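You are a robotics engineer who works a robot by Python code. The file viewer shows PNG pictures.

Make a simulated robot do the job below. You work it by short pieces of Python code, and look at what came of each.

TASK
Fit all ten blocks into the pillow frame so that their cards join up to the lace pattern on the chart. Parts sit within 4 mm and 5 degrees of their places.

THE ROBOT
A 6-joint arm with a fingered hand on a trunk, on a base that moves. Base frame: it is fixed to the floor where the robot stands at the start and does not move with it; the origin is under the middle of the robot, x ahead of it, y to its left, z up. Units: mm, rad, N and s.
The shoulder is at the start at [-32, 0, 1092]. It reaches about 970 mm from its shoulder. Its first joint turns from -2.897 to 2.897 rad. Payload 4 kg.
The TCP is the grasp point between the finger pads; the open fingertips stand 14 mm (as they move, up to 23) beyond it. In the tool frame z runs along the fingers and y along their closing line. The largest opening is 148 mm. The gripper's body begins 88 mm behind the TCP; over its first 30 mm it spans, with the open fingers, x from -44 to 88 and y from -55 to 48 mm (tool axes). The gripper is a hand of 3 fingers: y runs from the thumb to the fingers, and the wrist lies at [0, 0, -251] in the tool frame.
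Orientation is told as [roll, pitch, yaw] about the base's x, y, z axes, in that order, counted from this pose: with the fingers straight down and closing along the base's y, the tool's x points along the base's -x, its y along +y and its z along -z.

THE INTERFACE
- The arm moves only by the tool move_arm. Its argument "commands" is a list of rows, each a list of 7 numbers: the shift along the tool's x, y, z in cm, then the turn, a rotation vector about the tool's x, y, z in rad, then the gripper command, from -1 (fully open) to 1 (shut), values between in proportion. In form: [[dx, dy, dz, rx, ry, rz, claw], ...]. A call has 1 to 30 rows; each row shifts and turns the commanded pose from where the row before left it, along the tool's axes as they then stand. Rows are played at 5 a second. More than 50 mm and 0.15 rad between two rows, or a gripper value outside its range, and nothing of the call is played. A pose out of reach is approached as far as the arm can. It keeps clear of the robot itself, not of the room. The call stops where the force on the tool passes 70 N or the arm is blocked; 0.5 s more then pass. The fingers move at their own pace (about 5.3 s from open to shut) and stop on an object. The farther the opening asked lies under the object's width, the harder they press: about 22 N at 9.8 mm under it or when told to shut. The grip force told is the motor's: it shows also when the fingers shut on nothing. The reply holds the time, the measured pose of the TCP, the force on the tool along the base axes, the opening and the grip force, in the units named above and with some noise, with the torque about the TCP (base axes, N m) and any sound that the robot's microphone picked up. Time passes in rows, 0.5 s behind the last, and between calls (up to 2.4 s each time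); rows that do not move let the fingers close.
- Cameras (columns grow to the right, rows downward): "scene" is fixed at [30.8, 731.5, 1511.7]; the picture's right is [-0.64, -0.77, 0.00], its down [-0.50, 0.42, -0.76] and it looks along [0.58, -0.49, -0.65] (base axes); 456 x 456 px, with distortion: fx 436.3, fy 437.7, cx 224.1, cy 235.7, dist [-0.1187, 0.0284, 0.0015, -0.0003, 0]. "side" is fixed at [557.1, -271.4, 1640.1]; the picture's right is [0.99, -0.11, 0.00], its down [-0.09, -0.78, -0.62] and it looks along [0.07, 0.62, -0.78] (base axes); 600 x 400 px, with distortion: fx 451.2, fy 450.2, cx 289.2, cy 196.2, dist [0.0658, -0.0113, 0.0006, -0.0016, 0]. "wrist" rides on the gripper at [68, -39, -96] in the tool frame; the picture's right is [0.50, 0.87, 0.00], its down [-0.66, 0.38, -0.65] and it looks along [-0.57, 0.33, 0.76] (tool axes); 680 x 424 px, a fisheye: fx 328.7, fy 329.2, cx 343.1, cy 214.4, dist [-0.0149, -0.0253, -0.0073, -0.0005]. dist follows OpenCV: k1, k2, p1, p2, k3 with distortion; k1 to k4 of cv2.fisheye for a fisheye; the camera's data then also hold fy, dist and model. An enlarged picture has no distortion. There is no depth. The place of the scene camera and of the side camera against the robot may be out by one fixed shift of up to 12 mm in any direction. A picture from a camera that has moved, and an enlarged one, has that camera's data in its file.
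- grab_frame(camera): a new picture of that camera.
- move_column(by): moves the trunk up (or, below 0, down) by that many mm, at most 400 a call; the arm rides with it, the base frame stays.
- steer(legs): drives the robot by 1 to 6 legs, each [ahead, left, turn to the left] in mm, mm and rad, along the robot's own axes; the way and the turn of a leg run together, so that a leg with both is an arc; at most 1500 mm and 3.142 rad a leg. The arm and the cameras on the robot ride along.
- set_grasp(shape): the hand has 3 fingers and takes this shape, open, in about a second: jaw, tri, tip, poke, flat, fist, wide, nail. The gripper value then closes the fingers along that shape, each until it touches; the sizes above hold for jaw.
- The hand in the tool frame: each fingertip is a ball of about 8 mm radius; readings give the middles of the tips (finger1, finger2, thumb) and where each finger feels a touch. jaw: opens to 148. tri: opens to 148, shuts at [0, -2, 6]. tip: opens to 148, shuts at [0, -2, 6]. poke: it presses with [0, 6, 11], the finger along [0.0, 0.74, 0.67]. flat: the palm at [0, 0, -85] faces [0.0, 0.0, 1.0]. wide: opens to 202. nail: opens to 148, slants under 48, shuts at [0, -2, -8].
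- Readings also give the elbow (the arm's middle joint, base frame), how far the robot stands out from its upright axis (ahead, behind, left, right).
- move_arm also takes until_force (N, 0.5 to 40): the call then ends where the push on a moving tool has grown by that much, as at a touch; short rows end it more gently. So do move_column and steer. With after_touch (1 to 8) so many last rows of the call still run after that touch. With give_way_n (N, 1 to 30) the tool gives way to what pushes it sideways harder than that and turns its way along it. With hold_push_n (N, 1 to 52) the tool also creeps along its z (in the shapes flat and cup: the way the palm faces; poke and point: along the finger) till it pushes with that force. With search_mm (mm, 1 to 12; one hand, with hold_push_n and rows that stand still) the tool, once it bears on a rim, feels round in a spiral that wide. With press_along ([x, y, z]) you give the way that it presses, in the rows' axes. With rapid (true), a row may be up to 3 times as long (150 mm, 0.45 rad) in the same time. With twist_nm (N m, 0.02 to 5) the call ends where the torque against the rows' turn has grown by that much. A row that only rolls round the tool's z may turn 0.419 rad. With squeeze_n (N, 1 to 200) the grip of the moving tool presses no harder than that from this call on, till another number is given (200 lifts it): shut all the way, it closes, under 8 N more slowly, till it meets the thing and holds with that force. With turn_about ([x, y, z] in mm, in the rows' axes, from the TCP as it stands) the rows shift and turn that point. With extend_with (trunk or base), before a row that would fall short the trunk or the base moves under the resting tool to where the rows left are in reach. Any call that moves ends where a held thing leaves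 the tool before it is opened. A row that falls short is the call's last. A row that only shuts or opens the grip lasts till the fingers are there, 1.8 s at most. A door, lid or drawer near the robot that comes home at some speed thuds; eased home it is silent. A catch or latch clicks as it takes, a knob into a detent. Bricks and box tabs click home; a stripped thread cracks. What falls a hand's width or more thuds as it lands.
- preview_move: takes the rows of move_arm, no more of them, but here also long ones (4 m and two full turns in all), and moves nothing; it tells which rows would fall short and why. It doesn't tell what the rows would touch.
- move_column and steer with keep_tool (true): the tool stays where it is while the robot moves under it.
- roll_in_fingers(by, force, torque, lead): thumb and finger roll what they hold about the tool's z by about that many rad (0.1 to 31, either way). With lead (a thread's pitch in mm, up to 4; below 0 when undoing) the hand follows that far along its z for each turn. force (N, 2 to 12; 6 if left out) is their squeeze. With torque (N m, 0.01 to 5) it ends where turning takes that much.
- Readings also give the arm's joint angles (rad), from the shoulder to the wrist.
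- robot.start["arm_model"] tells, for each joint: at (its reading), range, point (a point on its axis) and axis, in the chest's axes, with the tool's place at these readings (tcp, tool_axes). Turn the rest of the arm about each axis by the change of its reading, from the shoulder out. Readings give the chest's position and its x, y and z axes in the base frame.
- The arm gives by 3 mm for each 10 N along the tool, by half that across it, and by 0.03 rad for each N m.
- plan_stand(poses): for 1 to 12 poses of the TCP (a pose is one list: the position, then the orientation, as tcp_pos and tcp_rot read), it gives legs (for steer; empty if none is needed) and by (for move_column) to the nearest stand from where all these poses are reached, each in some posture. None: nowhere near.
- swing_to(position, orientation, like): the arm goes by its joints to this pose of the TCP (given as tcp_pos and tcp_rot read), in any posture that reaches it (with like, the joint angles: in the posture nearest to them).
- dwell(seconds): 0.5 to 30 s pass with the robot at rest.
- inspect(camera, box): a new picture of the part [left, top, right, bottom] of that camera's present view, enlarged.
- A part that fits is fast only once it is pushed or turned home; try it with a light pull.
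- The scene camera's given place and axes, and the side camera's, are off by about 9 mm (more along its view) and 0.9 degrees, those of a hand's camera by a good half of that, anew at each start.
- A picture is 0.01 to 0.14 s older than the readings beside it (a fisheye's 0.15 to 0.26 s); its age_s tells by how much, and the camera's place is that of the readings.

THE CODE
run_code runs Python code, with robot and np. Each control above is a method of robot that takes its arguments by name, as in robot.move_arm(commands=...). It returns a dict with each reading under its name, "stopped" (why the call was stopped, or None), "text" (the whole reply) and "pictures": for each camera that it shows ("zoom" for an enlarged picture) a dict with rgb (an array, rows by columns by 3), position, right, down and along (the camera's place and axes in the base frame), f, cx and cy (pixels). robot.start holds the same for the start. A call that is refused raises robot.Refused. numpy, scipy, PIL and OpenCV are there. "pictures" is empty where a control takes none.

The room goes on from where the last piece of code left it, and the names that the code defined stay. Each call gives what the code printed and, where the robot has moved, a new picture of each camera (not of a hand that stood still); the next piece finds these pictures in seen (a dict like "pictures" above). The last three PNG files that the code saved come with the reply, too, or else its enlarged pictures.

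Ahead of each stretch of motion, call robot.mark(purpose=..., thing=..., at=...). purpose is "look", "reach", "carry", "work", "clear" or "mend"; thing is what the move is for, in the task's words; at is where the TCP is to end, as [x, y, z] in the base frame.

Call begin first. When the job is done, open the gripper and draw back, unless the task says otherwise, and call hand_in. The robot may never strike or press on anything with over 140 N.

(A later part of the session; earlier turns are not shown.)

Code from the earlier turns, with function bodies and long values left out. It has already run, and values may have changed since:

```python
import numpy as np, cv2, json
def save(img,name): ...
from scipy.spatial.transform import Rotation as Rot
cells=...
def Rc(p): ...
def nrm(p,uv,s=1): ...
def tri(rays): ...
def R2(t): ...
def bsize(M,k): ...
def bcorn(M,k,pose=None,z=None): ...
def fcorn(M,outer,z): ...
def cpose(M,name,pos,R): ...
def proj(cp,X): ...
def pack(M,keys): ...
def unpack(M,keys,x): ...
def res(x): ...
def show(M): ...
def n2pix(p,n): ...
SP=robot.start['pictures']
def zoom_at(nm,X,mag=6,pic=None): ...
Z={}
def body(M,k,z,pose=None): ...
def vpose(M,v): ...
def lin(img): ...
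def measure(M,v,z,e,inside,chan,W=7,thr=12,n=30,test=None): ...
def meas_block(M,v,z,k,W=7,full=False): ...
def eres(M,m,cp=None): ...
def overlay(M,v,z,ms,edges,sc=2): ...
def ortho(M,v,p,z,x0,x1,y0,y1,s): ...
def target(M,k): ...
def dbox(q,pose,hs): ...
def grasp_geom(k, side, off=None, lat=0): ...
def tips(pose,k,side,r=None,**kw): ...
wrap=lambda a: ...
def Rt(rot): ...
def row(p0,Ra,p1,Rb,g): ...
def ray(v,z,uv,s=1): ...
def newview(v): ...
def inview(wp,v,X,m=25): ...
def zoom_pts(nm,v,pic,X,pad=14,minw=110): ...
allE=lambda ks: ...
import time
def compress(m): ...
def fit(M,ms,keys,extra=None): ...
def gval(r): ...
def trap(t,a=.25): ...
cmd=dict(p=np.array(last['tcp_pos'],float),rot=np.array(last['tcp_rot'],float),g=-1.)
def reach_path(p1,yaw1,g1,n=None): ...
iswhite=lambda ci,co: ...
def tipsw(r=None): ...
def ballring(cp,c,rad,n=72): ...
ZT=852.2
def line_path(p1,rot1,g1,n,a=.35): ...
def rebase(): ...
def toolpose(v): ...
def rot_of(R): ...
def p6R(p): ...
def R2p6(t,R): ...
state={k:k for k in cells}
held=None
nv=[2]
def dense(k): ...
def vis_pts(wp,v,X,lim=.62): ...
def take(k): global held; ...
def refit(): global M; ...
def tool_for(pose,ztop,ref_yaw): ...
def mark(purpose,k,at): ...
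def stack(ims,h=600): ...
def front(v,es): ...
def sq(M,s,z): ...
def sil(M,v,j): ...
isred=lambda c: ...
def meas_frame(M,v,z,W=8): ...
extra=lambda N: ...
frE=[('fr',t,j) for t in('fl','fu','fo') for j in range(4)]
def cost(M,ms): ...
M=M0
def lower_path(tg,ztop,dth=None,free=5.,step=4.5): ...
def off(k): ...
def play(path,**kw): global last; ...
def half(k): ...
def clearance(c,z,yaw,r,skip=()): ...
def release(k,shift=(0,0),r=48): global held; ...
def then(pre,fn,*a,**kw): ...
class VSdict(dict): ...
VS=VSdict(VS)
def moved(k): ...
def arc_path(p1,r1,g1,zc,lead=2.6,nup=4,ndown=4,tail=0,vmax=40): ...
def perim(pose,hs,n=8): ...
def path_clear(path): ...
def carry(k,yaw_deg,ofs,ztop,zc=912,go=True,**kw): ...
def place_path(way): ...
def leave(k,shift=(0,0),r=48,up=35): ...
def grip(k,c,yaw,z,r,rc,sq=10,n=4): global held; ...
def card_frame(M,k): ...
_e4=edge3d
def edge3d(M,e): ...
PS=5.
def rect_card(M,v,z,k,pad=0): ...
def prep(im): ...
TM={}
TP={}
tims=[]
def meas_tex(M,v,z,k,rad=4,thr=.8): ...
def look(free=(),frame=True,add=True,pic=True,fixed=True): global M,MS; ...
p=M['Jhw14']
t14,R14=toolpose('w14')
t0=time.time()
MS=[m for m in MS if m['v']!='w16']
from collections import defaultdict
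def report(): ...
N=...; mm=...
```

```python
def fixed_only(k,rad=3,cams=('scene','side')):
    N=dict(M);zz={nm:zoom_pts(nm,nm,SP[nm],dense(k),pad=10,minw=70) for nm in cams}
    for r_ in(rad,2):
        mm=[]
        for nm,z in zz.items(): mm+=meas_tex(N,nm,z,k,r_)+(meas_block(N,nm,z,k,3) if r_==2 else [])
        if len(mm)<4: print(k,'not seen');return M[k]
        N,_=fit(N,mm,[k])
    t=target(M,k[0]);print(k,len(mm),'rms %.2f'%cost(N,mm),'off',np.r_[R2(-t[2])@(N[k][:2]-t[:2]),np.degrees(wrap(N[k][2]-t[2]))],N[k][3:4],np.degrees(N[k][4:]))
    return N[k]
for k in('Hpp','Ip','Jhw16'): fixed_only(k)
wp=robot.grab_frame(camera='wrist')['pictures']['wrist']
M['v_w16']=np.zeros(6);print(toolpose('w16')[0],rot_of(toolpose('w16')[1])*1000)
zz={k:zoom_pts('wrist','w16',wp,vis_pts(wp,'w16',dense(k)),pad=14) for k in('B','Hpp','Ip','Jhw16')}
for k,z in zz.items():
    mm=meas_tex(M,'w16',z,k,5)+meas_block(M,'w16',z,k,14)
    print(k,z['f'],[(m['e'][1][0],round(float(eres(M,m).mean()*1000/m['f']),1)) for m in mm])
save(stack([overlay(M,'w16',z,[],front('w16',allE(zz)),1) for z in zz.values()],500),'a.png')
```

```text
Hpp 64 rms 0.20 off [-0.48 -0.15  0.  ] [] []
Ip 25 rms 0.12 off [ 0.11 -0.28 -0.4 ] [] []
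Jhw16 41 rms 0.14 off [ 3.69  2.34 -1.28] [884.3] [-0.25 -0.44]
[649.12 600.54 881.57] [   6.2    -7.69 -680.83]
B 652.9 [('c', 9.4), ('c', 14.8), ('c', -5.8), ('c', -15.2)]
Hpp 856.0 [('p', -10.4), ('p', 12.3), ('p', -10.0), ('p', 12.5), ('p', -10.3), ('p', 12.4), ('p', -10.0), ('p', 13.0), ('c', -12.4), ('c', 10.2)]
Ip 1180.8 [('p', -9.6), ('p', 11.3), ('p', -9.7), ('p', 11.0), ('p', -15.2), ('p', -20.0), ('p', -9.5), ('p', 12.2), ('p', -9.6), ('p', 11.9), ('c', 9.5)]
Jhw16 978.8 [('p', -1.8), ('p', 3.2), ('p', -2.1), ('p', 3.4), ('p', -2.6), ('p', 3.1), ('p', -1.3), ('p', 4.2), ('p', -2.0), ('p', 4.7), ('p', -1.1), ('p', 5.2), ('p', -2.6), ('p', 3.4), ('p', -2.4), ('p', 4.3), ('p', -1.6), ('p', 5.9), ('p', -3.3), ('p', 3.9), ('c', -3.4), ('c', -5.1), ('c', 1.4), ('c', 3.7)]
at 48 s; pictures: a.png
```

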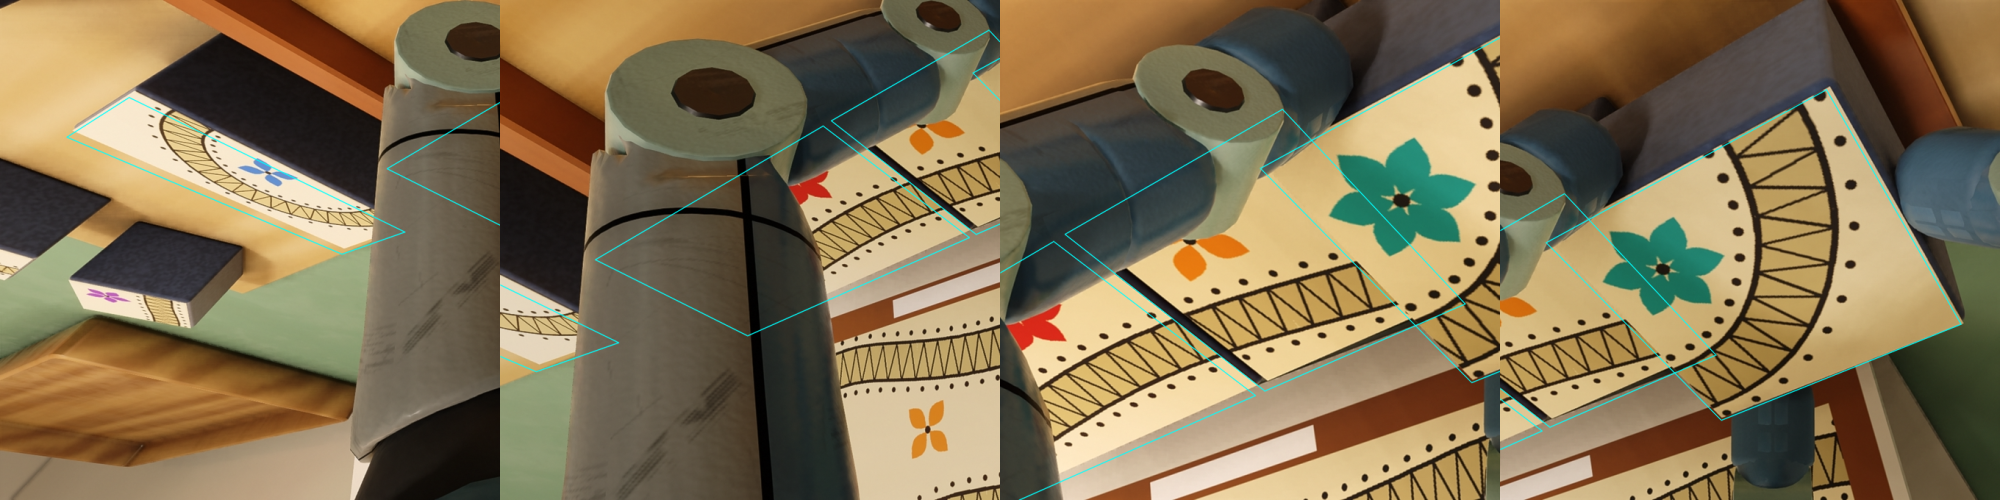

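```python
VSD=np.array([2,2,2,12,12,12.]);VS['v_w16']=0
for k in('Hpp','Ip'): M[k]=fixed_only(k)
FZ={}
for j in range(4):
    X=vis_pts(wp,'w16',np.linspace(*edge3d(M,('fr','fi',j)),20),.55)
    if len(X)>=4: FZ[j]=zoom_pts('wrist','w16',wp,X,pad=25)
for W in(16,6,3):
    mm=[]
    for k in('B','Hpp','Ip'): mm+=meas_tex(M,'w16',zz[k],k,5 if W>6 else 2)+meas_block(M,'w16',zz[k],k,W)
    mm+=meas_block(M,'w16',zz['B'],'F',W)
    if W<10:
        for j,z in FZ.items(): mm+=[m for m in meas_frame(M,'w16',z,W+2) if m['e'][2]==j]
    M,sd=fit(M,mm,['v_w16'])
print(M['v_w16'],sd['v_w16'],cost(M,mm),[(m['e'][0],m['e'][1],round(float(eres(M,m).mean()),1)) for m in mm]);tp,tR=toolpose('w16');print(tp,rot_of(tR)*1000,cmd)
mj=meas_tex(M,'w16',zz['Jhw16'],'Jhw16',4);N,sd=fit(M,mj,['Jhw16']);print(N['Jhw16'][[0,1,3]],np.degrees(N['Jhw16'][[2,4,5]]),sd['Jhw16'],cost(N,mj));print(fixed_only('Jhw16'))
print(np.abs(seen['wrist']['rgb'].astype(int)-wp['rgb']).mean(),seen['wrist']['position'],wp['position'])
save(stack([overlay(M,'w16',z,[],front('w16',frE+[('fr','ff',j)]),1) for j,z in FZ.items()],500),'a.png')
```

```text
Hpp 64 rms 0.20 off [-0.48 -0.15  0.  ] [] []
Ip 25 rms 0.12 off [ 0.11 -0.28 -0.41] [] []
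[-0.27  1.76 -1.33 -1.12  0.33 -2.01] [0.07 0.13 0.1  0.67 0.37 0.2 ] 0.16711159538267897 [('B', 'pt', 0.2), ('B', 'pt', -0.1), ('B', 'pt', 0.1), ('B', 'pt', -0.0), ('B', 'pt', 0.0), ('B', 'pt', -0.1), ('B', 'pt', 0.0), ('B', 'pt', 0.1), ('B', 'pt', 0.1), ('B', 'pt', 0.0), ('B', 'pt', 0.1), ('B', 'pt', 0.1), ('B', 'pt', 0.0), ('B', 'pt', 0.1), ('B', 'pt', 0.1), ('B', 'pt', 0.1), ('B', 'pt', -0.0), ('B', 'pt', -0.0), ('B', 'pt', 0.0), ('B', 'pt', -0.0), ('B', 'pt', 0.1), ('B', 'pt', 0.0), ('B', 'pt', -0.0), ('B', 'pt', -0.0), ('B', 'pt', 0.1), ('B', 'pt', 0.1), ('B', 'pt', 0.0), ('B', 'pt', 0.0), ('B', 'card', -0.0), ('B', 'card', -0.1), ('B', 'card', 0.1), ('B', 'card', 0.0), ('Hpp', 'pt', -0.4), ('Hpp', 'pt', 0.0), ('Hpp', 'pt', -0.3), ('Hpp', 'pt', -0.1), ('Hpp', 'pt', -0.4), ('Hpp', 'pt', 0.0), ('Hpp', 'pt', -0.5), ('Hpp', 'pt', -0.0), ('Hpp', 'card', -0.1), ('Hpp', 'card', 0.5), ('Ip', 'pt', 0.2), ('Ip', 'pt', -0.1), ('Ip', 'pt', 0.2), ('Ip', 'pt', 0.0), ('Ip', 'pt', 0.1), ('Ip', 'pt', -0.1), ('Ip', 'pt', 0.1), ('Ip', 'pt', -0.0), ('Ip', 'pt', 0.1), ('Ip', 'pt', 0.0), ('Ip', 'card', -0.4), ('Ip', 'card', 0.1), ('F', 'card', 0.1), ('F', 'card', -0.2), ('F', 'card', -0.0), ('F', 'card', -0.4), ('fr', 'fl', 0.1), ('fr', 'fo', -0.1), ('fr', 'ff', -0.2)]
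[649.65 600.22 883.82] [   5.84   -9.21 -679.09] {'p': array([649.79, 600.15, 884.37]), 'rot': array([ 0.  , -0.01, -0.68]), 'g': 0.3783783783783784}
[649.16 598.59 887.09] [111.58  -0.35  -0.53] [0.33 0.08 0.   0.42 0.01 0.01] 0.20938793961976593
Jhw16 41 rms 0.14 off [ 3.68  2.34 -1.28] [884.3] [-0.25 -0.44]
[649.39 598.44   1.94 884.3   -0.    -0.01]
5.9782371439141695 [570.6 612.8 977. ] [570.6 612.8 977. ]
at 48 s; pictures: a.png
```

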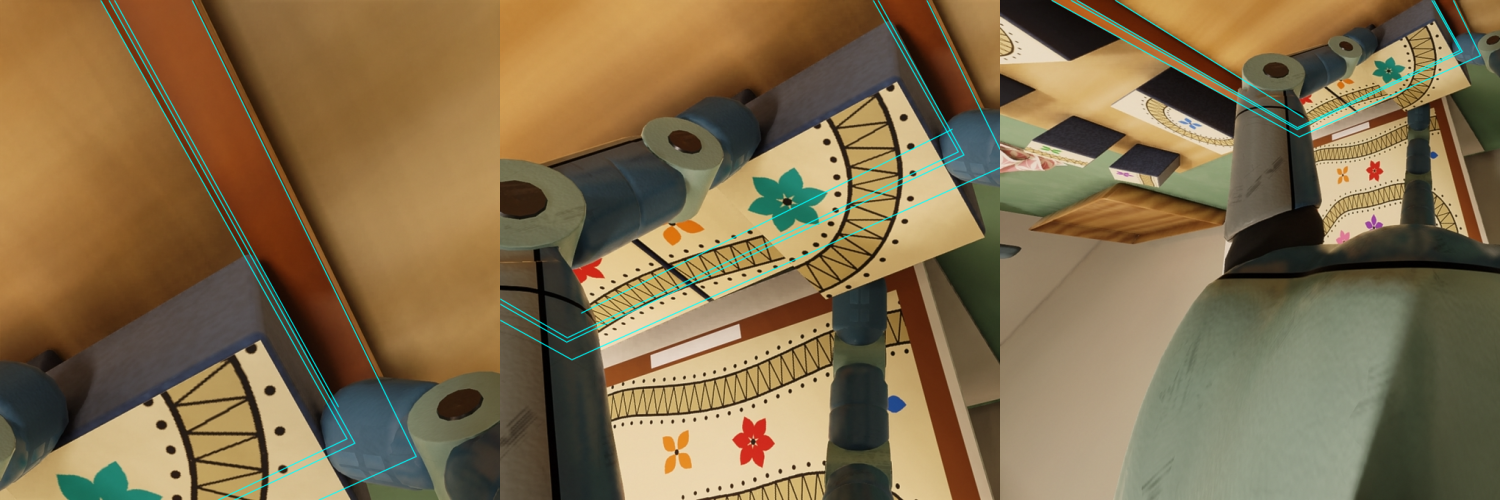

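```python
pj=N['Jhw16'];held.update(t=tR.T@(pj[[0,1,3]]-tp),R=tR.T@p6R(pj))
MS=[m for m in MS if len(M[m['e'][0]])==3]
for k in list(VS):
    if k!='v_wrist': dict.__setitem__(VS,k,np.array([.7,.7,.7,1.5,1.5,1.5]) if k in('v_w1','v_w3','v_w10','v_w14') else np.array([2,2,2,4,8,10.]))
VSD=np.array([1,1,1,2.5,3,3.])
refit()
pj=fixed_only('Jhw16');M['Jhw16']=pj;tR=p6R(pj)@held['R'].T;tp=pj[[0,1,3]]-tR@held['t'];print(tp,rot_of(tR)*1000)
def settle(p): return p+[p[-1]]
play(settle(place_path([(1.6,1.6,883),(.3,1.1,881),(.1,1,877.5),(.1,.8,872.5),(.2,.4,867.5),(.2,0,863),(.2,-.3,860.4)])),until_force=5)
v,tp,tR=look()
```

```text
refit [ 0.95  1.76 -7.05  3.26  3.38 -5.61] [56.72  2.51 39.81  1.76] [227.46  13.73 837.74 819.94   1.43] [860.07] [607.7  485.46] 112.59425865745703
Jhw16 41 rms 0.11 off [ 3.69  2.4  -1.25] [884.32] [-0.25 -0.47]
[650.43 600.81 881.06] [   6.54   -7.26 -683.31]
t: 49.9 | tcp_pos: [652.6, 597.8, 858.6] | tcp_rot: [0.006, 0.002, -0.656] | force: [0.4, -0.5, 0.1] | moment: [0.01, 0.01, 0.02] | finger_gap: 58.2 | grasp_force: 9.9 | fingertips: [[27.4, 16.0, 5.2], [-32.8, 18.5, 5.9], [-0.1, -38.0, 6.1]] | touch: [[23.5, 12.7, 5.0], [-31.4, 14.4, 6.3], [-3.7, -33.6, 5.9]] | joint angles: [-0.379, 0.827, 0.0, 1.187, -0.068, 0.974, -0.168]
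meas-cmd [-0.96 -0.19 -1.85] [ 4.97 -1.86 -0.12]
w17 {'B': 4, 'Hpp': 6, 'Ip': 17, 'Jhw17': 24, 'scJhw17': 18, 'siJhw17': 21, 'fr': 1} bad {} rms 0.38
 tool seen [653.23 597.96 858.05] [   8.92   -3.89 -654.95] seen-cmd [-0.33 -0.03 -2.4 ] [ 7.89 -7.75  0.93]
 held [653.25 596.25 860.88] deg [112.74  -0.19  -0.8 ] in tool [-1.07 -1.32 -2.84] sd [0.06 0.04 0.05] off [-0.28  0.46  0.14] bottom off [-0.62 -0.  ]
at 50 s; pictures: scene, wrist, side, a.png
```

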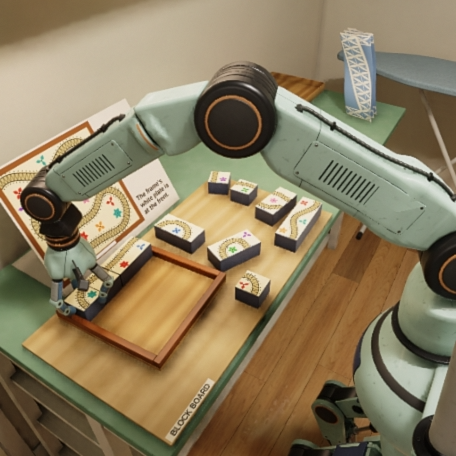

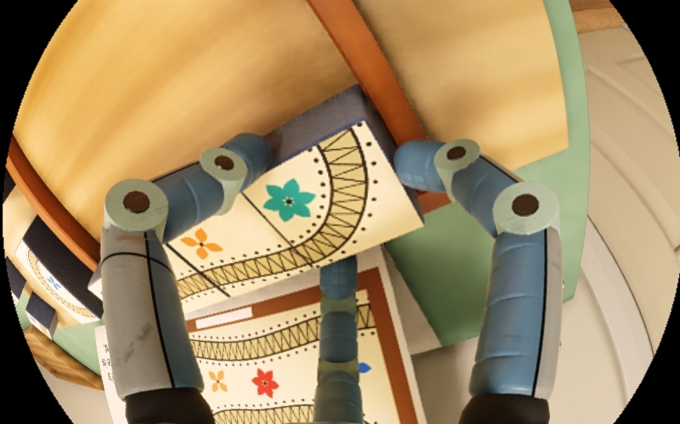

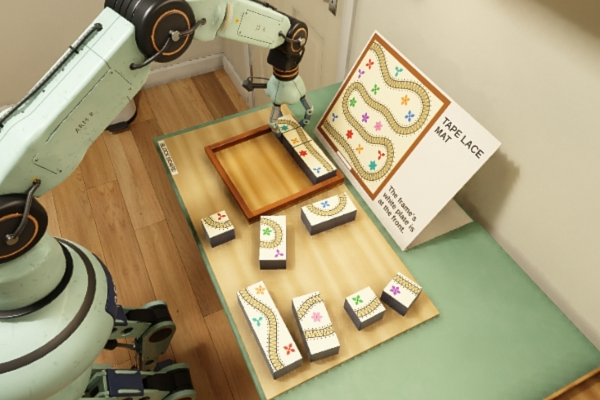

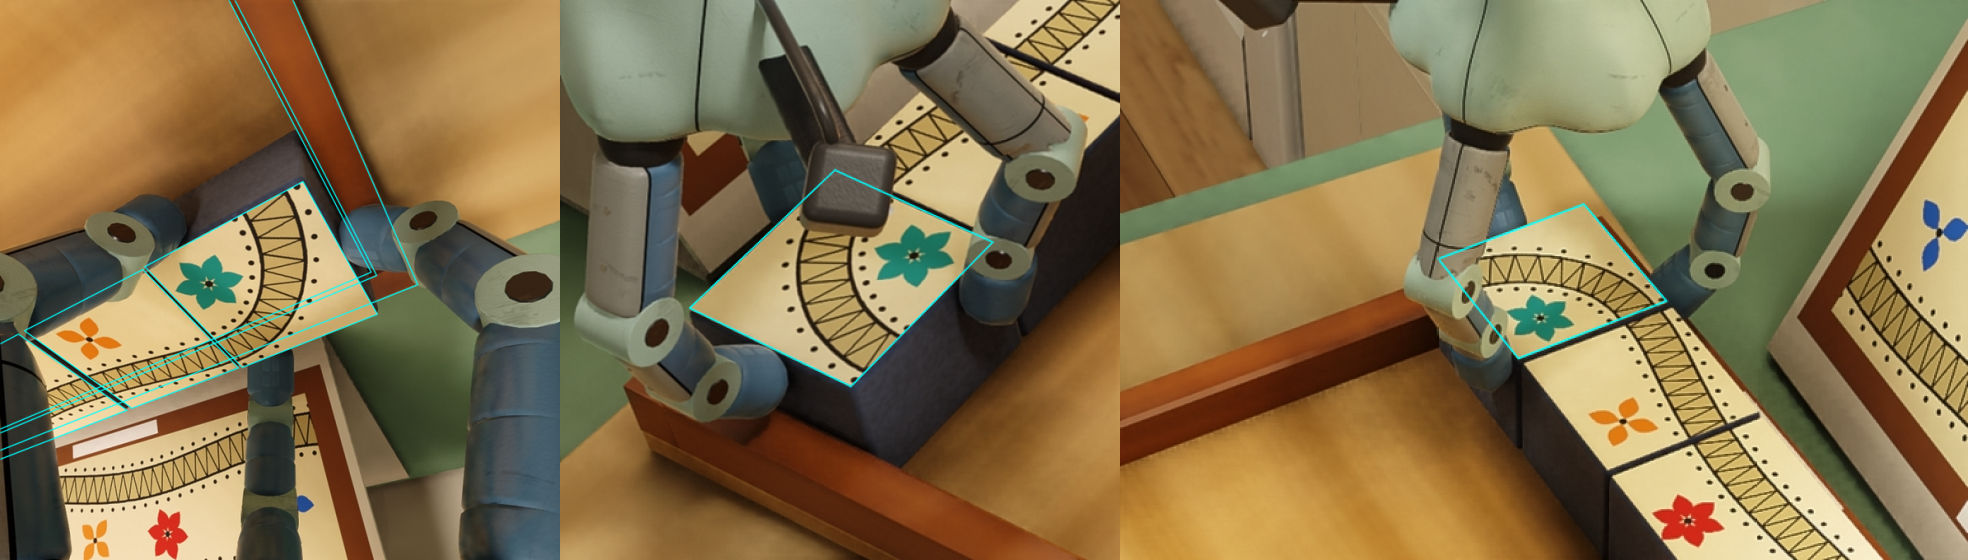

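```python
M['Jp']=M[held['key']][:3].copy();state['J']='Jp'
for o in(4,6,8,10):
    c,yaw,_=tips(M['G'],'G',1,off=o);c2,y2,_=tips(target(M,'G'),'G',1,off=o)
    print(o,clearance(c,ZT-3,yaw,46,'G'),clearance(c2,857,y2,45,'G'))
for k in 'BCAEDF':
    for side in range(4):
        g,rt,rf=grasp_geom(k,side);c,yaw,_=tips(M[state[k]],k,side)
        print(k,side,round(np.degrees(wrap(yaw))),round(rf),clearance(c,ZT-2,yaw,rf+5,k))
```

```text
4 {} {'I': -4.1, 'J': 5.8}
6 {} {'I': -2.4, 'J': 7.2}
8 {} {'I': -0.8, 'J': 8.8}
10 {} {'I': 1.0}
B 0 17 48 {}
B 1 107 41 {}
B 2 -163 48 {}
B 3 -73 41 {}
C 0 -96 48 {}
C 1 -6 41 {}
C 2 84 48 {}
C 3 174 41 {}
A 0 -160 41 {'E': -1.1}
A 1 -70 48 {'E': -6.7}
A 2 20 41 {'E': -7.7}
A 3 110 48 {'E': -7.1}
E 0 -79 48 {'A': -6.6}
E 1 11 41 {'A': -4.7}
E 2 101 48 {'A': -7.4}
E 3 -169 41 {'A': -6.1}
D 0 111 41 {'F': -11.8}
D 1 -159 41 {'F': -1.0}
D 2 -69 41 {'E': 3.5}
D 3 21 41 {'E': 8.4, 'F': 5.1}
F 0 -138 41 {}
F 1 -48 41 {'D': -8.3}
F 2 42 41 {'D': -9.2}
F 3 132 41 {'D': 0.9}
at 50 s; pictures: none, as the robot has not moved
```

```python
def release(k,shift=(0,0,0),r=48):
    global held
    d=np.r_[R2(M['fr'][2])@np.array(shift[:2],float),shift[2] if len(shift)>2 else 0];p=cmd['p']+d
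    pre=([(p,cmd['rot'].copy(),cmd['g'])] if np.any(shift) else [])+[(p,cmd['rot'].copy(),gval(r))]
    M[k+'p']=M[held['key']][:3]+np.r_[d[:2],0];state[k]=k+'p';held=None
    return pre
leave('J',(.5,-.4,-.5),47)
c,yaw,_=tips(M['G'],'G',1,off=11.5);yaw=wrap(yaw)
mark('reach','G',[*c,ZT-3])
play(settle(arc_path([*c,ZT+32],[0,0,yaw],gval(47),902,lead=0,nup=4,ndown=6)))
v,tp,tR=look(free=[moved('I'),'Jp'])
```

```text
t: 51.9 | tcp_pos: [654.3, 597.3, 892.2] | tcp_rot: [0.008, 0.003, -0.655] | force: [-0.9, -0.1, 0.1] | moment: [0.01, 0.0, 0.03] | finger_gap: 78.4 | grasp_force: 0.1 | fingertips: [[40.2, 22.8, 5.2], [-40.7, 23.6, 5.7], [0.4, -48.6, 5.5]] | joint angles: [-0.38, 0.782, 0.0, 1.173, -0.066, 1.033, -0.171]
meas-cmd [ 0.56 -1.31 -2.75] [ 6.97 -0.86  0.88]
t: 54.9 | tcp_pos: [474.8, 292.2, 880.1] | tcp_rot: [-0.002, 0.0, 0.357] | force: [0.2, 0.5, 0.4] | moment: [0.0, 0.01, -0.02] | finger_gap: 78.4 | grasp_force: 0.0 | fingertips: [[40.2, 22.8, 5.2], [-40.7, 23.6, 5.7], [0.4, -48.6, 5.5]] | joint angles: [-0.012, 0.171, 0.0, 2.407, -0.009, 0.405, -1.574]
meas-cmd [-1.2   1.42 -4.1 ] [-2.    0.   -4.44]
w18 {'B': 4, 'C': 16, 'G': 20, 'Hpp': 31, 'Ipp': 2, 'Jp': 22, 'scIpp': 18, 'scJp': 24, 'siIpp': 18, 'siJp': 24, 'fr': 4} bad {} rms 0.15
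 tool seen [475.08 292.79 880.95] [  0.46  -8.47 359.08] seen-cmd [-0.92  2.01 -3.25] [ 0.46 -8.47 -2.37]
  Ipp [675.62 544.42] 112.36 off [-0.02 -0.28 -0.23]
  Jp [654.04 596.29] 112.63 off [-0.55 -0.28  0.04]
at 55 s; pictures: scene, wrist, side, a.png
```

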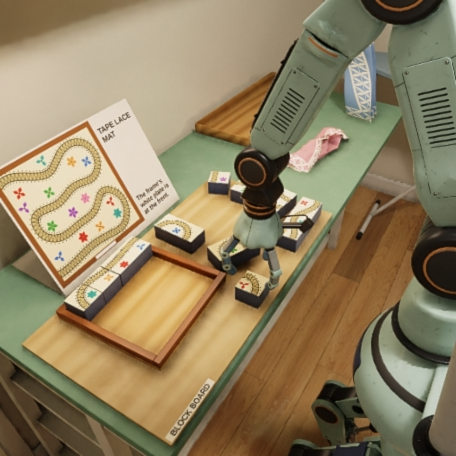

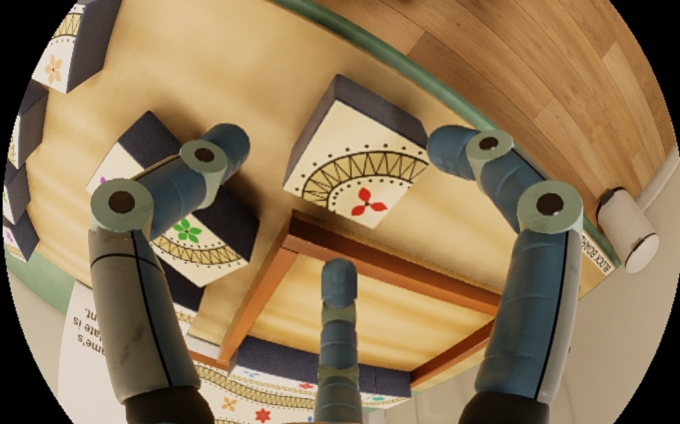

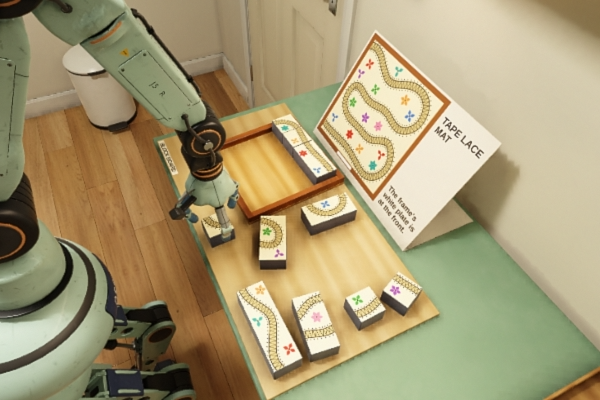

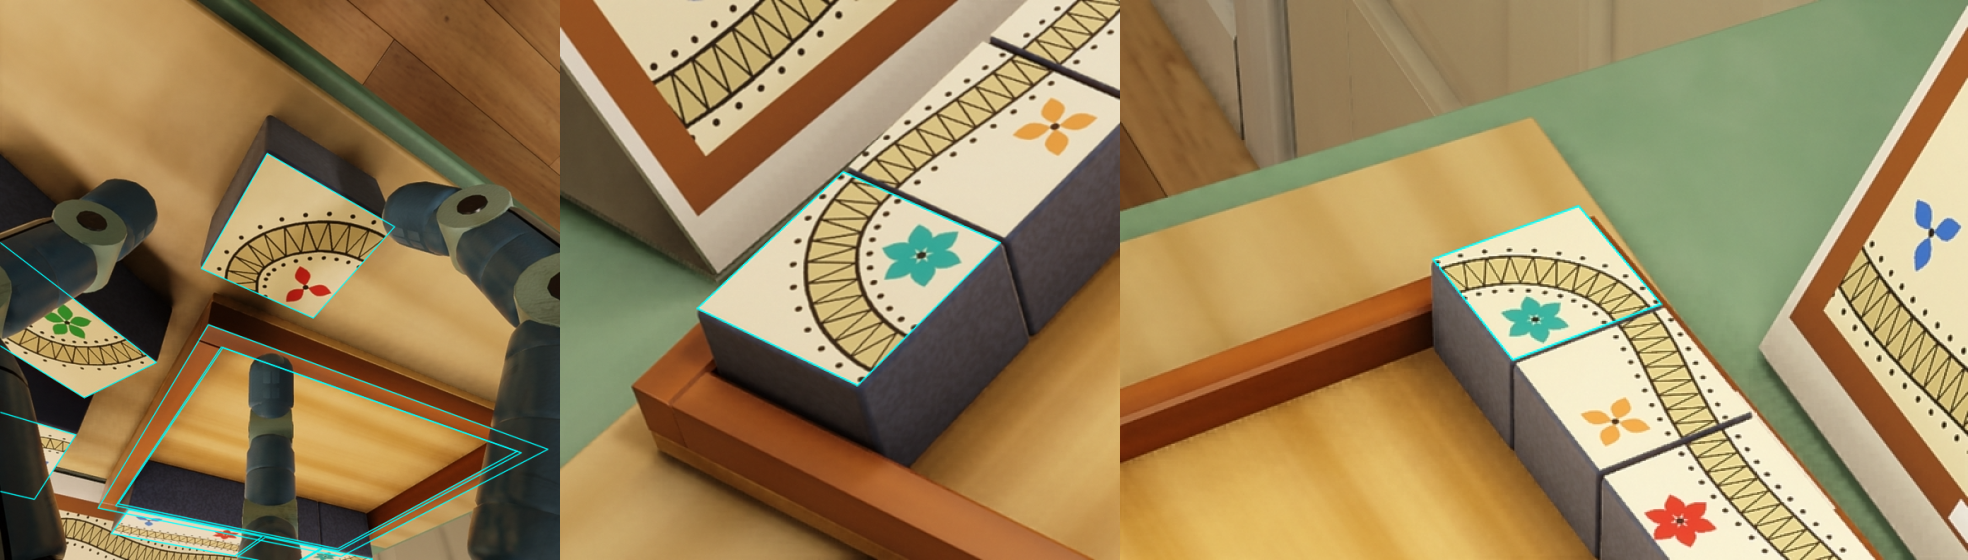

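```python
def grip(k,c,yaw,z,r,rc,sq=10,n=4):
    global held
    cmd['p']=tp.copy();dr=wrap(np.array([0,0,yaw])-rot_of(tR))
    p=line_path([*c,z],cmd['rot']+dr,gval(r),n)
    play(p+[(p[-1][0],p[-1][1],gval(rc))]*2,squeeze_n=sq)
    P=M[state[k]];R=Rt([0,0,yaw])
    held=dict(k=k,t=R.T@(np.r_[P[:2],ZT]-np.r_[c,z]),R=R.T@Rot.from_euler('z',P[2]).as_matrix());state[k]=None
grip('G',c,yaw,ZT-3.5,47,20)
v,tp,tR=look();cmd['p']=tp.copy()
```

```text
t: 57.2 | tcp_pos: [475.1, 289.3, 850.5] | tcp_rot: [-0.001, 0.003, 0.366] | force: [-0.6, 0.4, -0.6] | mean force: [-0.03, -0.02, 0.09] | moment: [0.01, 0.0, -0.03] | finger_gap: 50.0 | grasp_force: 10.2 | fingertips: [[33.2, 15.0, 6.2], [-34.7, 15.5, 5.9], [0.9, -26.0, 5.9]] | touch: [[26.6, 14.8, 6.5], [-29.0, 16.2, 6.1], [0.2, -18.7, 4.3]] | joint angles: [-0.005, 0.264, 0.0, 2.412, -0.01, 0.311, -1.585]
meas-cmd [-0.9  -1.48  1.8 ] [-0.54 -5.47  2.19]
w19 {'C': 10, 'Hpp': 3, 'Ipp': 2, 'Ghw19': 20, 'scGhw19': 20, 'siGhw19': 9, 'fr': 4} bad {} rms 0.20
 tool seen [474.95 290.42 848.6 ] [ -1.37   3.24 364.74] seen-cmd [-1.04 -0.36 -0.1 ] [-0.91 -5.23  0.93]
 held [472.31 297.4  852.89] deg [-159.33   -1.41   -0.54] in tool [-0.01  7.45 -4.3 ] sd [0.04 0.04 0.05] off [-206.69  225.61   88.08] bottom off [-207.74  225.64]
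at 57 s; pictures: scene, wrist, side, a.png
```

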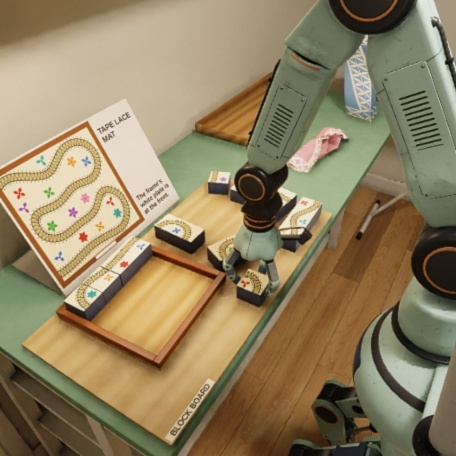

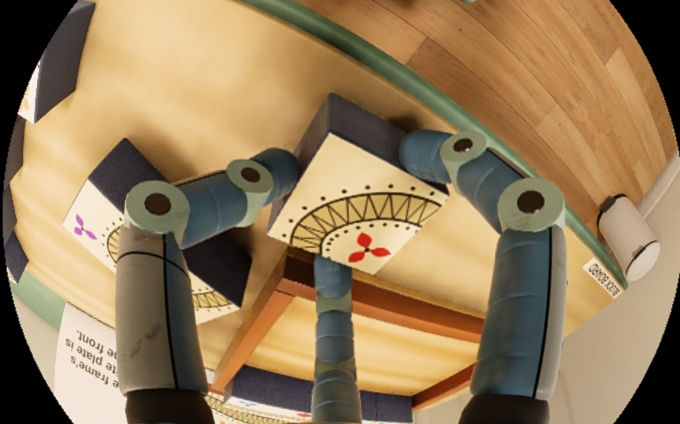

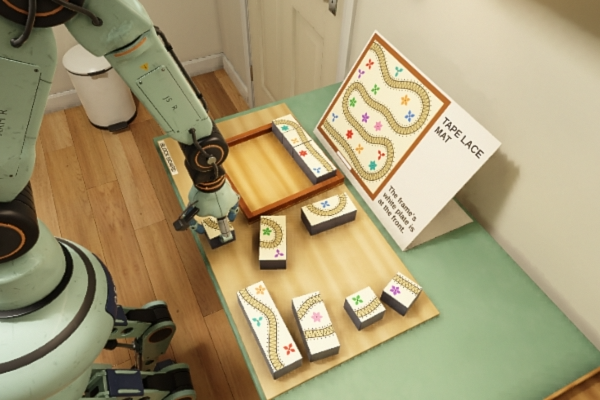

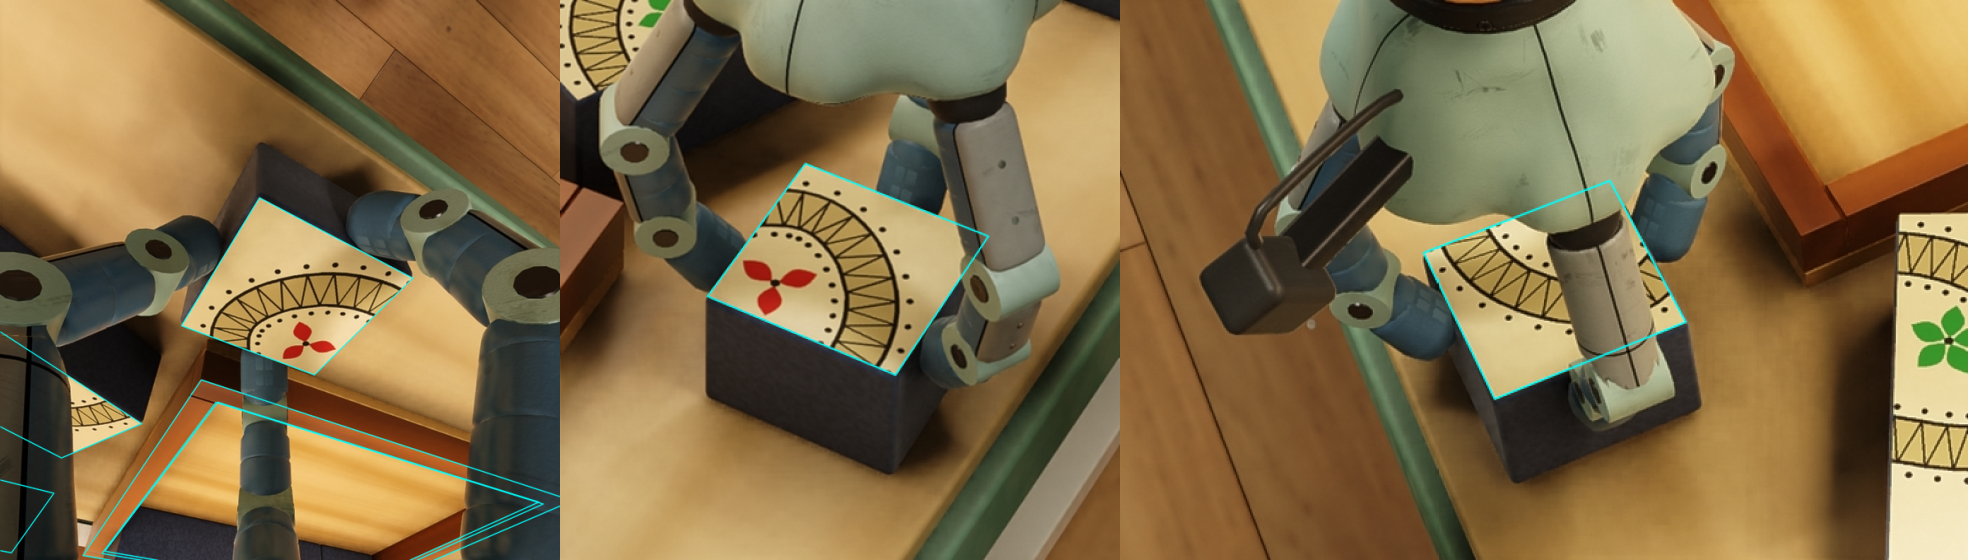

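```python
def carry(k,yaw_deg,ofs,ztop,zc=912,need=4,ignore='',**kw):
    cmd['p']=tp.copy()
    tg=target(M,k);pf,_=tool_for(tg,M['zp'][0],np.radians(yaw_deg));tg[:2]+=R2(tg[2])@np.array(ofs,float)
    p1,r1=tool_for(tg,ztop,np.radians(yaw_deg))
    pa=arc_path(p1,r1,cmd['g'],zc+held['t'][2],**kw);cl=path_clear(pa);print(len(pa),'rows; clearance',cl)
    assert all(x>=need for j,x in cl.items() if j not in ignore)
    mark('carry',k,pf);play(settle(pa) if len(pa)<30 else pa)
carry('G',-68,(-2,6),886,zc=898,lead=2,nup=3.5,tail=1)
v,tp,tR=look()
```

```text
16 rows; clearance {'fr': 8.7, 'I': 7.6, 'J': 7.5}
t: 60.8 | tcp_pos: [592.1, 565.5, 883.1] | tcp_rot: [0.029, 0.004, -1.173] | force: [0.0, 1.0, -0.9] | moment: [0.0, 0.01, 0.0] | finger_gap: 50.0 | grasp_force: 9.8 | fingertips: [[33.1, 16.3, 6.0], [-34.7, 15.5, 5.9], [-0.3, -25.6, 4.3]] | touch: [[26.3, 16.5, 6.2], [-29.8, 17.2, 5.0], [0.2, -20.5, 4.8]] | joint angles: [-0.414, 0.614, 0.0, 1.545, -0.098, 0.81, 0.41]
meas-cmd [ 2.45 -2.42  1.59] [ 4.02  0.71 -0.55]
w20 {'B': 25, 'C': 3, 'E0': 3, 'F': 3, 'Hpp': 13, 'Ipp': 17, 'Jp': 12, 'Ghw20': 19, 'scGhw20': 17, 'siGhw20': 20, 'fr': 4} bad {'Hpp': 1} rms 0.31
 tool seen [593.34 566.74 882.58] [   32.06     0.66 -1172.27] seen-cmd [ 3.69 -1.18  1.07] [ 7.07 -2.63  0.18]
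 held [600.41 569.58 887.  ] deg [112.57  -0.05  -0.38] in tool [-0.12  7.76 -4.18] sd [0.05 0.03 0.05] off [-4.61  2.77 -0.02] bottom off [-4.74  2.54]
at 61 s; pictures: scene, wrist, side, a.png
```

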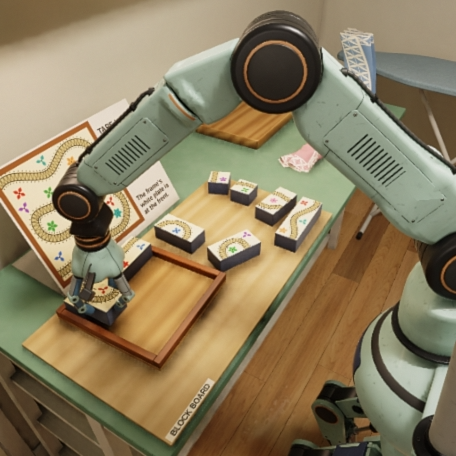

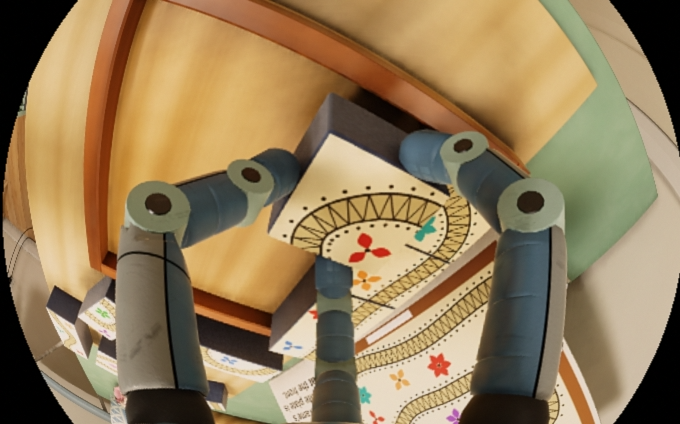

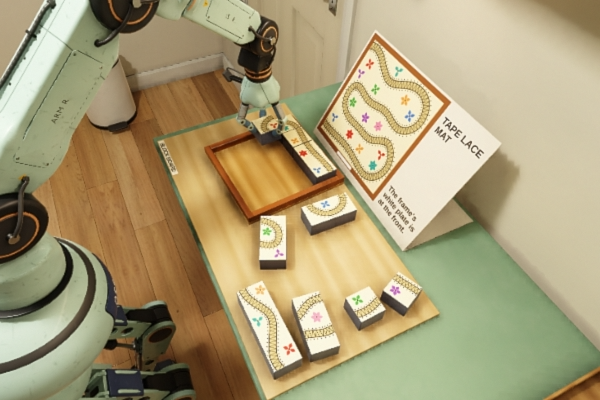

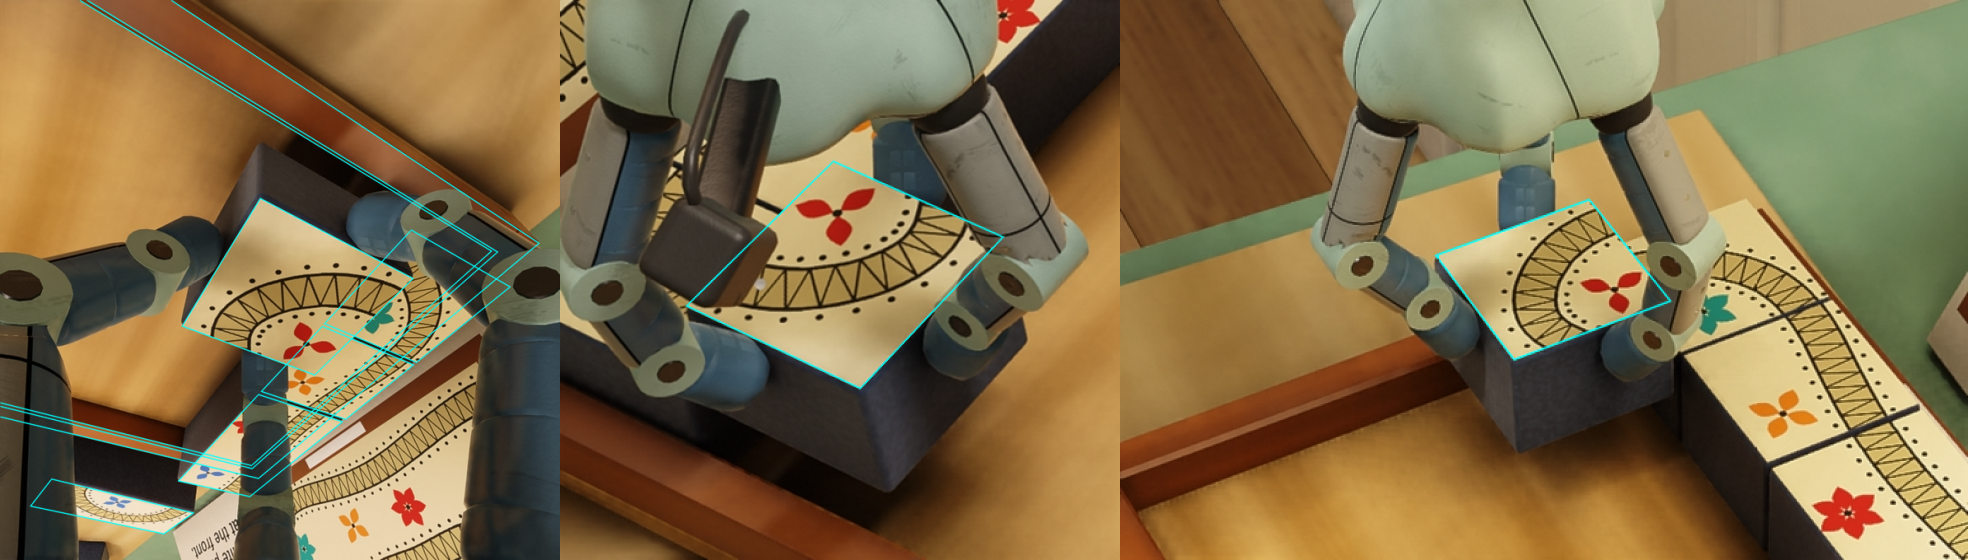

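```python
play(settle(place_path([(-3.6,2.6,883.5),(-2.4,2.2,879),(-1.4,1.8,874),(-.6,1.2,869),(0,.6,864.2),(.4,.2,860.3)])),until_force=5)
v,tp,tR=look()
```

```text
t: 62.7 | tcp_pos: [592.5, 572.3, 856.6] | tcp_rot: [0.019, 0.006, -1.17] | force: [0.1, -1.5, 0.3] | moment: [-0.04, -0.03, 0.02] | finger_gap: 49.6 | grasp_force: 9.9 | fingertips: [[32.3, 16.7, 5.6], [-33.8, 16.6, 5.8], [-0.8, -26.4, 5.4]] | touch: [[26.1, 15.8, 5.5], [-28.7, 17.2, 5.5], [-0.4, -19.6, 5.4]] | joint angles: [-0.415, 0.672, 0.0, 1.524, -0.091, 0.784, 0.408]
meas-cmd [ 2.43 -1.24  1.75] [-0.26 -0.66  2.03]
w21 {'B': 17, 'C': 4, 'E0': 3, 'F': 2, 'Hpp': 11, 'Ipp': 16, 'Jp': 24, 'Ghw21': 19, 'scGhw21': 16, 'siGhw21': 20, 'fr': 3} bad {'Ghw21': 1, 'scGhw21': 2} rms 0.53
 tool seen [592.6  572.33 856.54] [   20.73     4.38 -1170.42] seen-cmd [ 2.53 -1.21  1.69] [ 1.47 -2.27  1.61]
 held [600.53 575.04 860.4 ] deg [112.8    0.03   0.17] in tool [-0.58  8.44 -3.69] sd [0.05 0.04 0.05] off [0.38 0.56 0.2 ] bottom off [0.45 0.67]
at 63 s; pictures: scene, wrist, side, a.png
```

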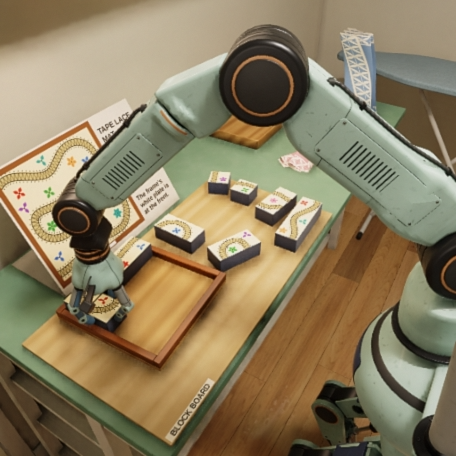

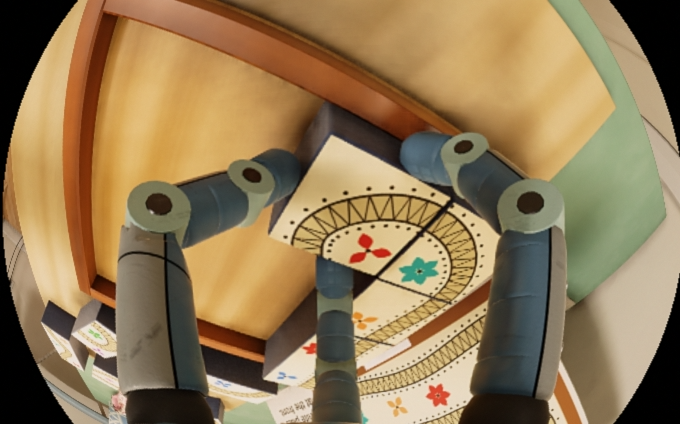

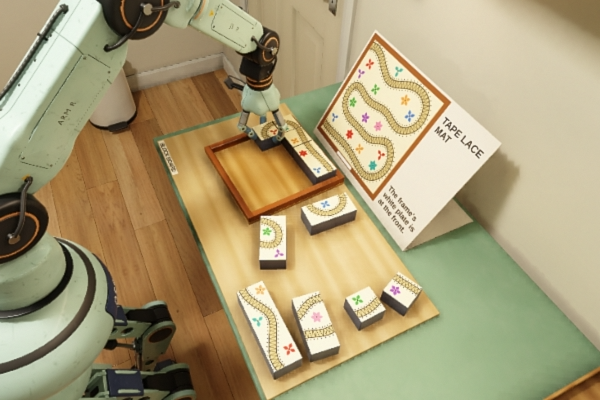

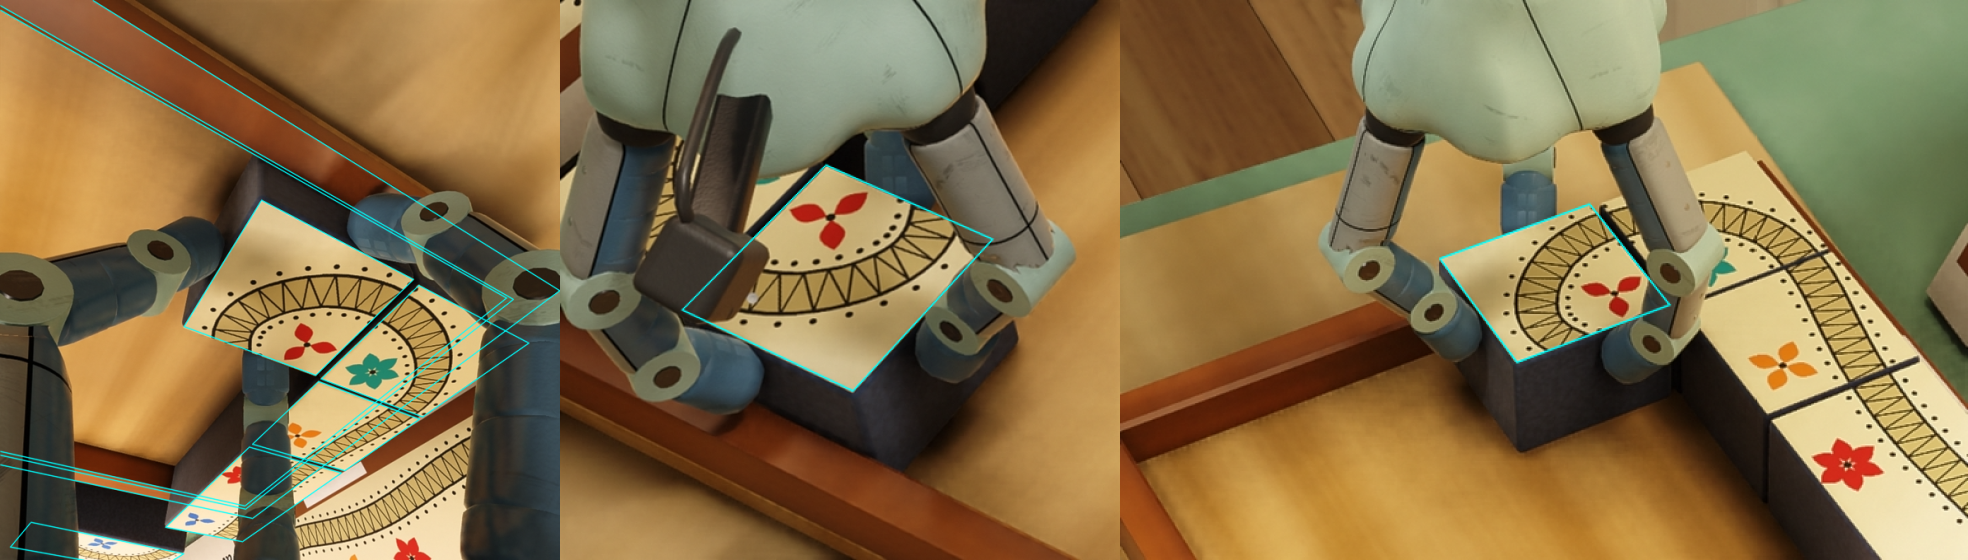

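```python
def clearance(c,z,yaw,r,skip=(),st=None,lim=10):
    out={}
    for j,s in (st or state).items():
        if s is None or j in skip: continue
        zt=M['zp'][0] if s.endswith('p') else ZT;best=99
        for i in range(3):
            a=yaw-np.pi/2+i*2*np.pi/3;u=np.array([np.cos(a),np.sin(a)])
            for t in np.linspace(0,1,8):
                d=dbox(c+u*(r+14.5*t),M[s],half(j));h=z-6+14*t-zt
                best=min(best,(np.hypot(max(d,0),max(h,0)) if max(d,h)>0 else max(d,h))-8.3)
        if best<lim: out[j]=round(float(best),1)
    return out
for o in(0,6,12,18):
    for lat in(0,-2):
        c,yaw,_=tips(M['F'],'F',1,off=o,lat=lat);print('F',o,lat,clearance(c,ZT-1,yaw,45))
for o in(30,35,40):
    for lat in(0,1.5):
        c,yaw,_=tips(M['E0'],'E',1,off=o,lat=lat);print('E',o,lat,clearance(c,ZT-1,yaw,45))
for k in 'CB':
    c,yaw,_=tips(M[k],k,1,off=40);print(k,clearance(c,ZT-3,yaw,47))
im=np.full((900,1000,3),255,np.uint8);tf=lambda p:(int((330-p[1])*2.5),int((880-p[0])*2.5))
for k,s in state.items():
    if s and not s.endswith('p'):
        C=perim(M[s],half(k),1);cv2.polylines(im,[np.array([tf(p) for p in C])],True,(0,0,0),1);cv2.line(im,tf(C[0]),tf(C[1]),(255,0,0),3);cv2.putText(im,k,tf(M[s]),0,.8,(0,0,0))
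for k,o in(('F',12),('E0',40)):
    for p in tips(M[k],k[0],1,r=45,off=o)[2]: cv2.circle(im,tf(p),20,(0,0,255),1)
save(im,'a.png')
```

```text
F 0 0 {'D': -4.7, 'F': 2.9}
F 0 -2 {'D': -5.0, 'F': 0.9}
F 6 0 {'D': -7.6, 'F': 2.9}
F 6 -2 {'D': -8.7, 'F': 0.9}
F 12 0 {'D': -7.6, 'F': 2.9}
F 12 -2 {'D': -8.9, 'F': 0.9}
F 18 0 {'D': -5.6, 'F': 2.9}
F 18 -2 {'D': -7.4, 'F': 0.9}
E 30 0 {'A': -2.7, 'E': 2.9}
E 30 1.5 {'A': -1.5, 'E': 1.4}
E 35 0 {'A': -3.4, 'E': 2.9}
E 35 1.5 {'A': -2.1, 'E': 1.4}
E 40 0 {'A': -4.0, 'E': 2.9}
E 40 1.5 {'A': -2.8, 'E': 1.4}
C {'C': 4.6}
B {'B': 4.6}
at 63 s; pictures: a.png
```

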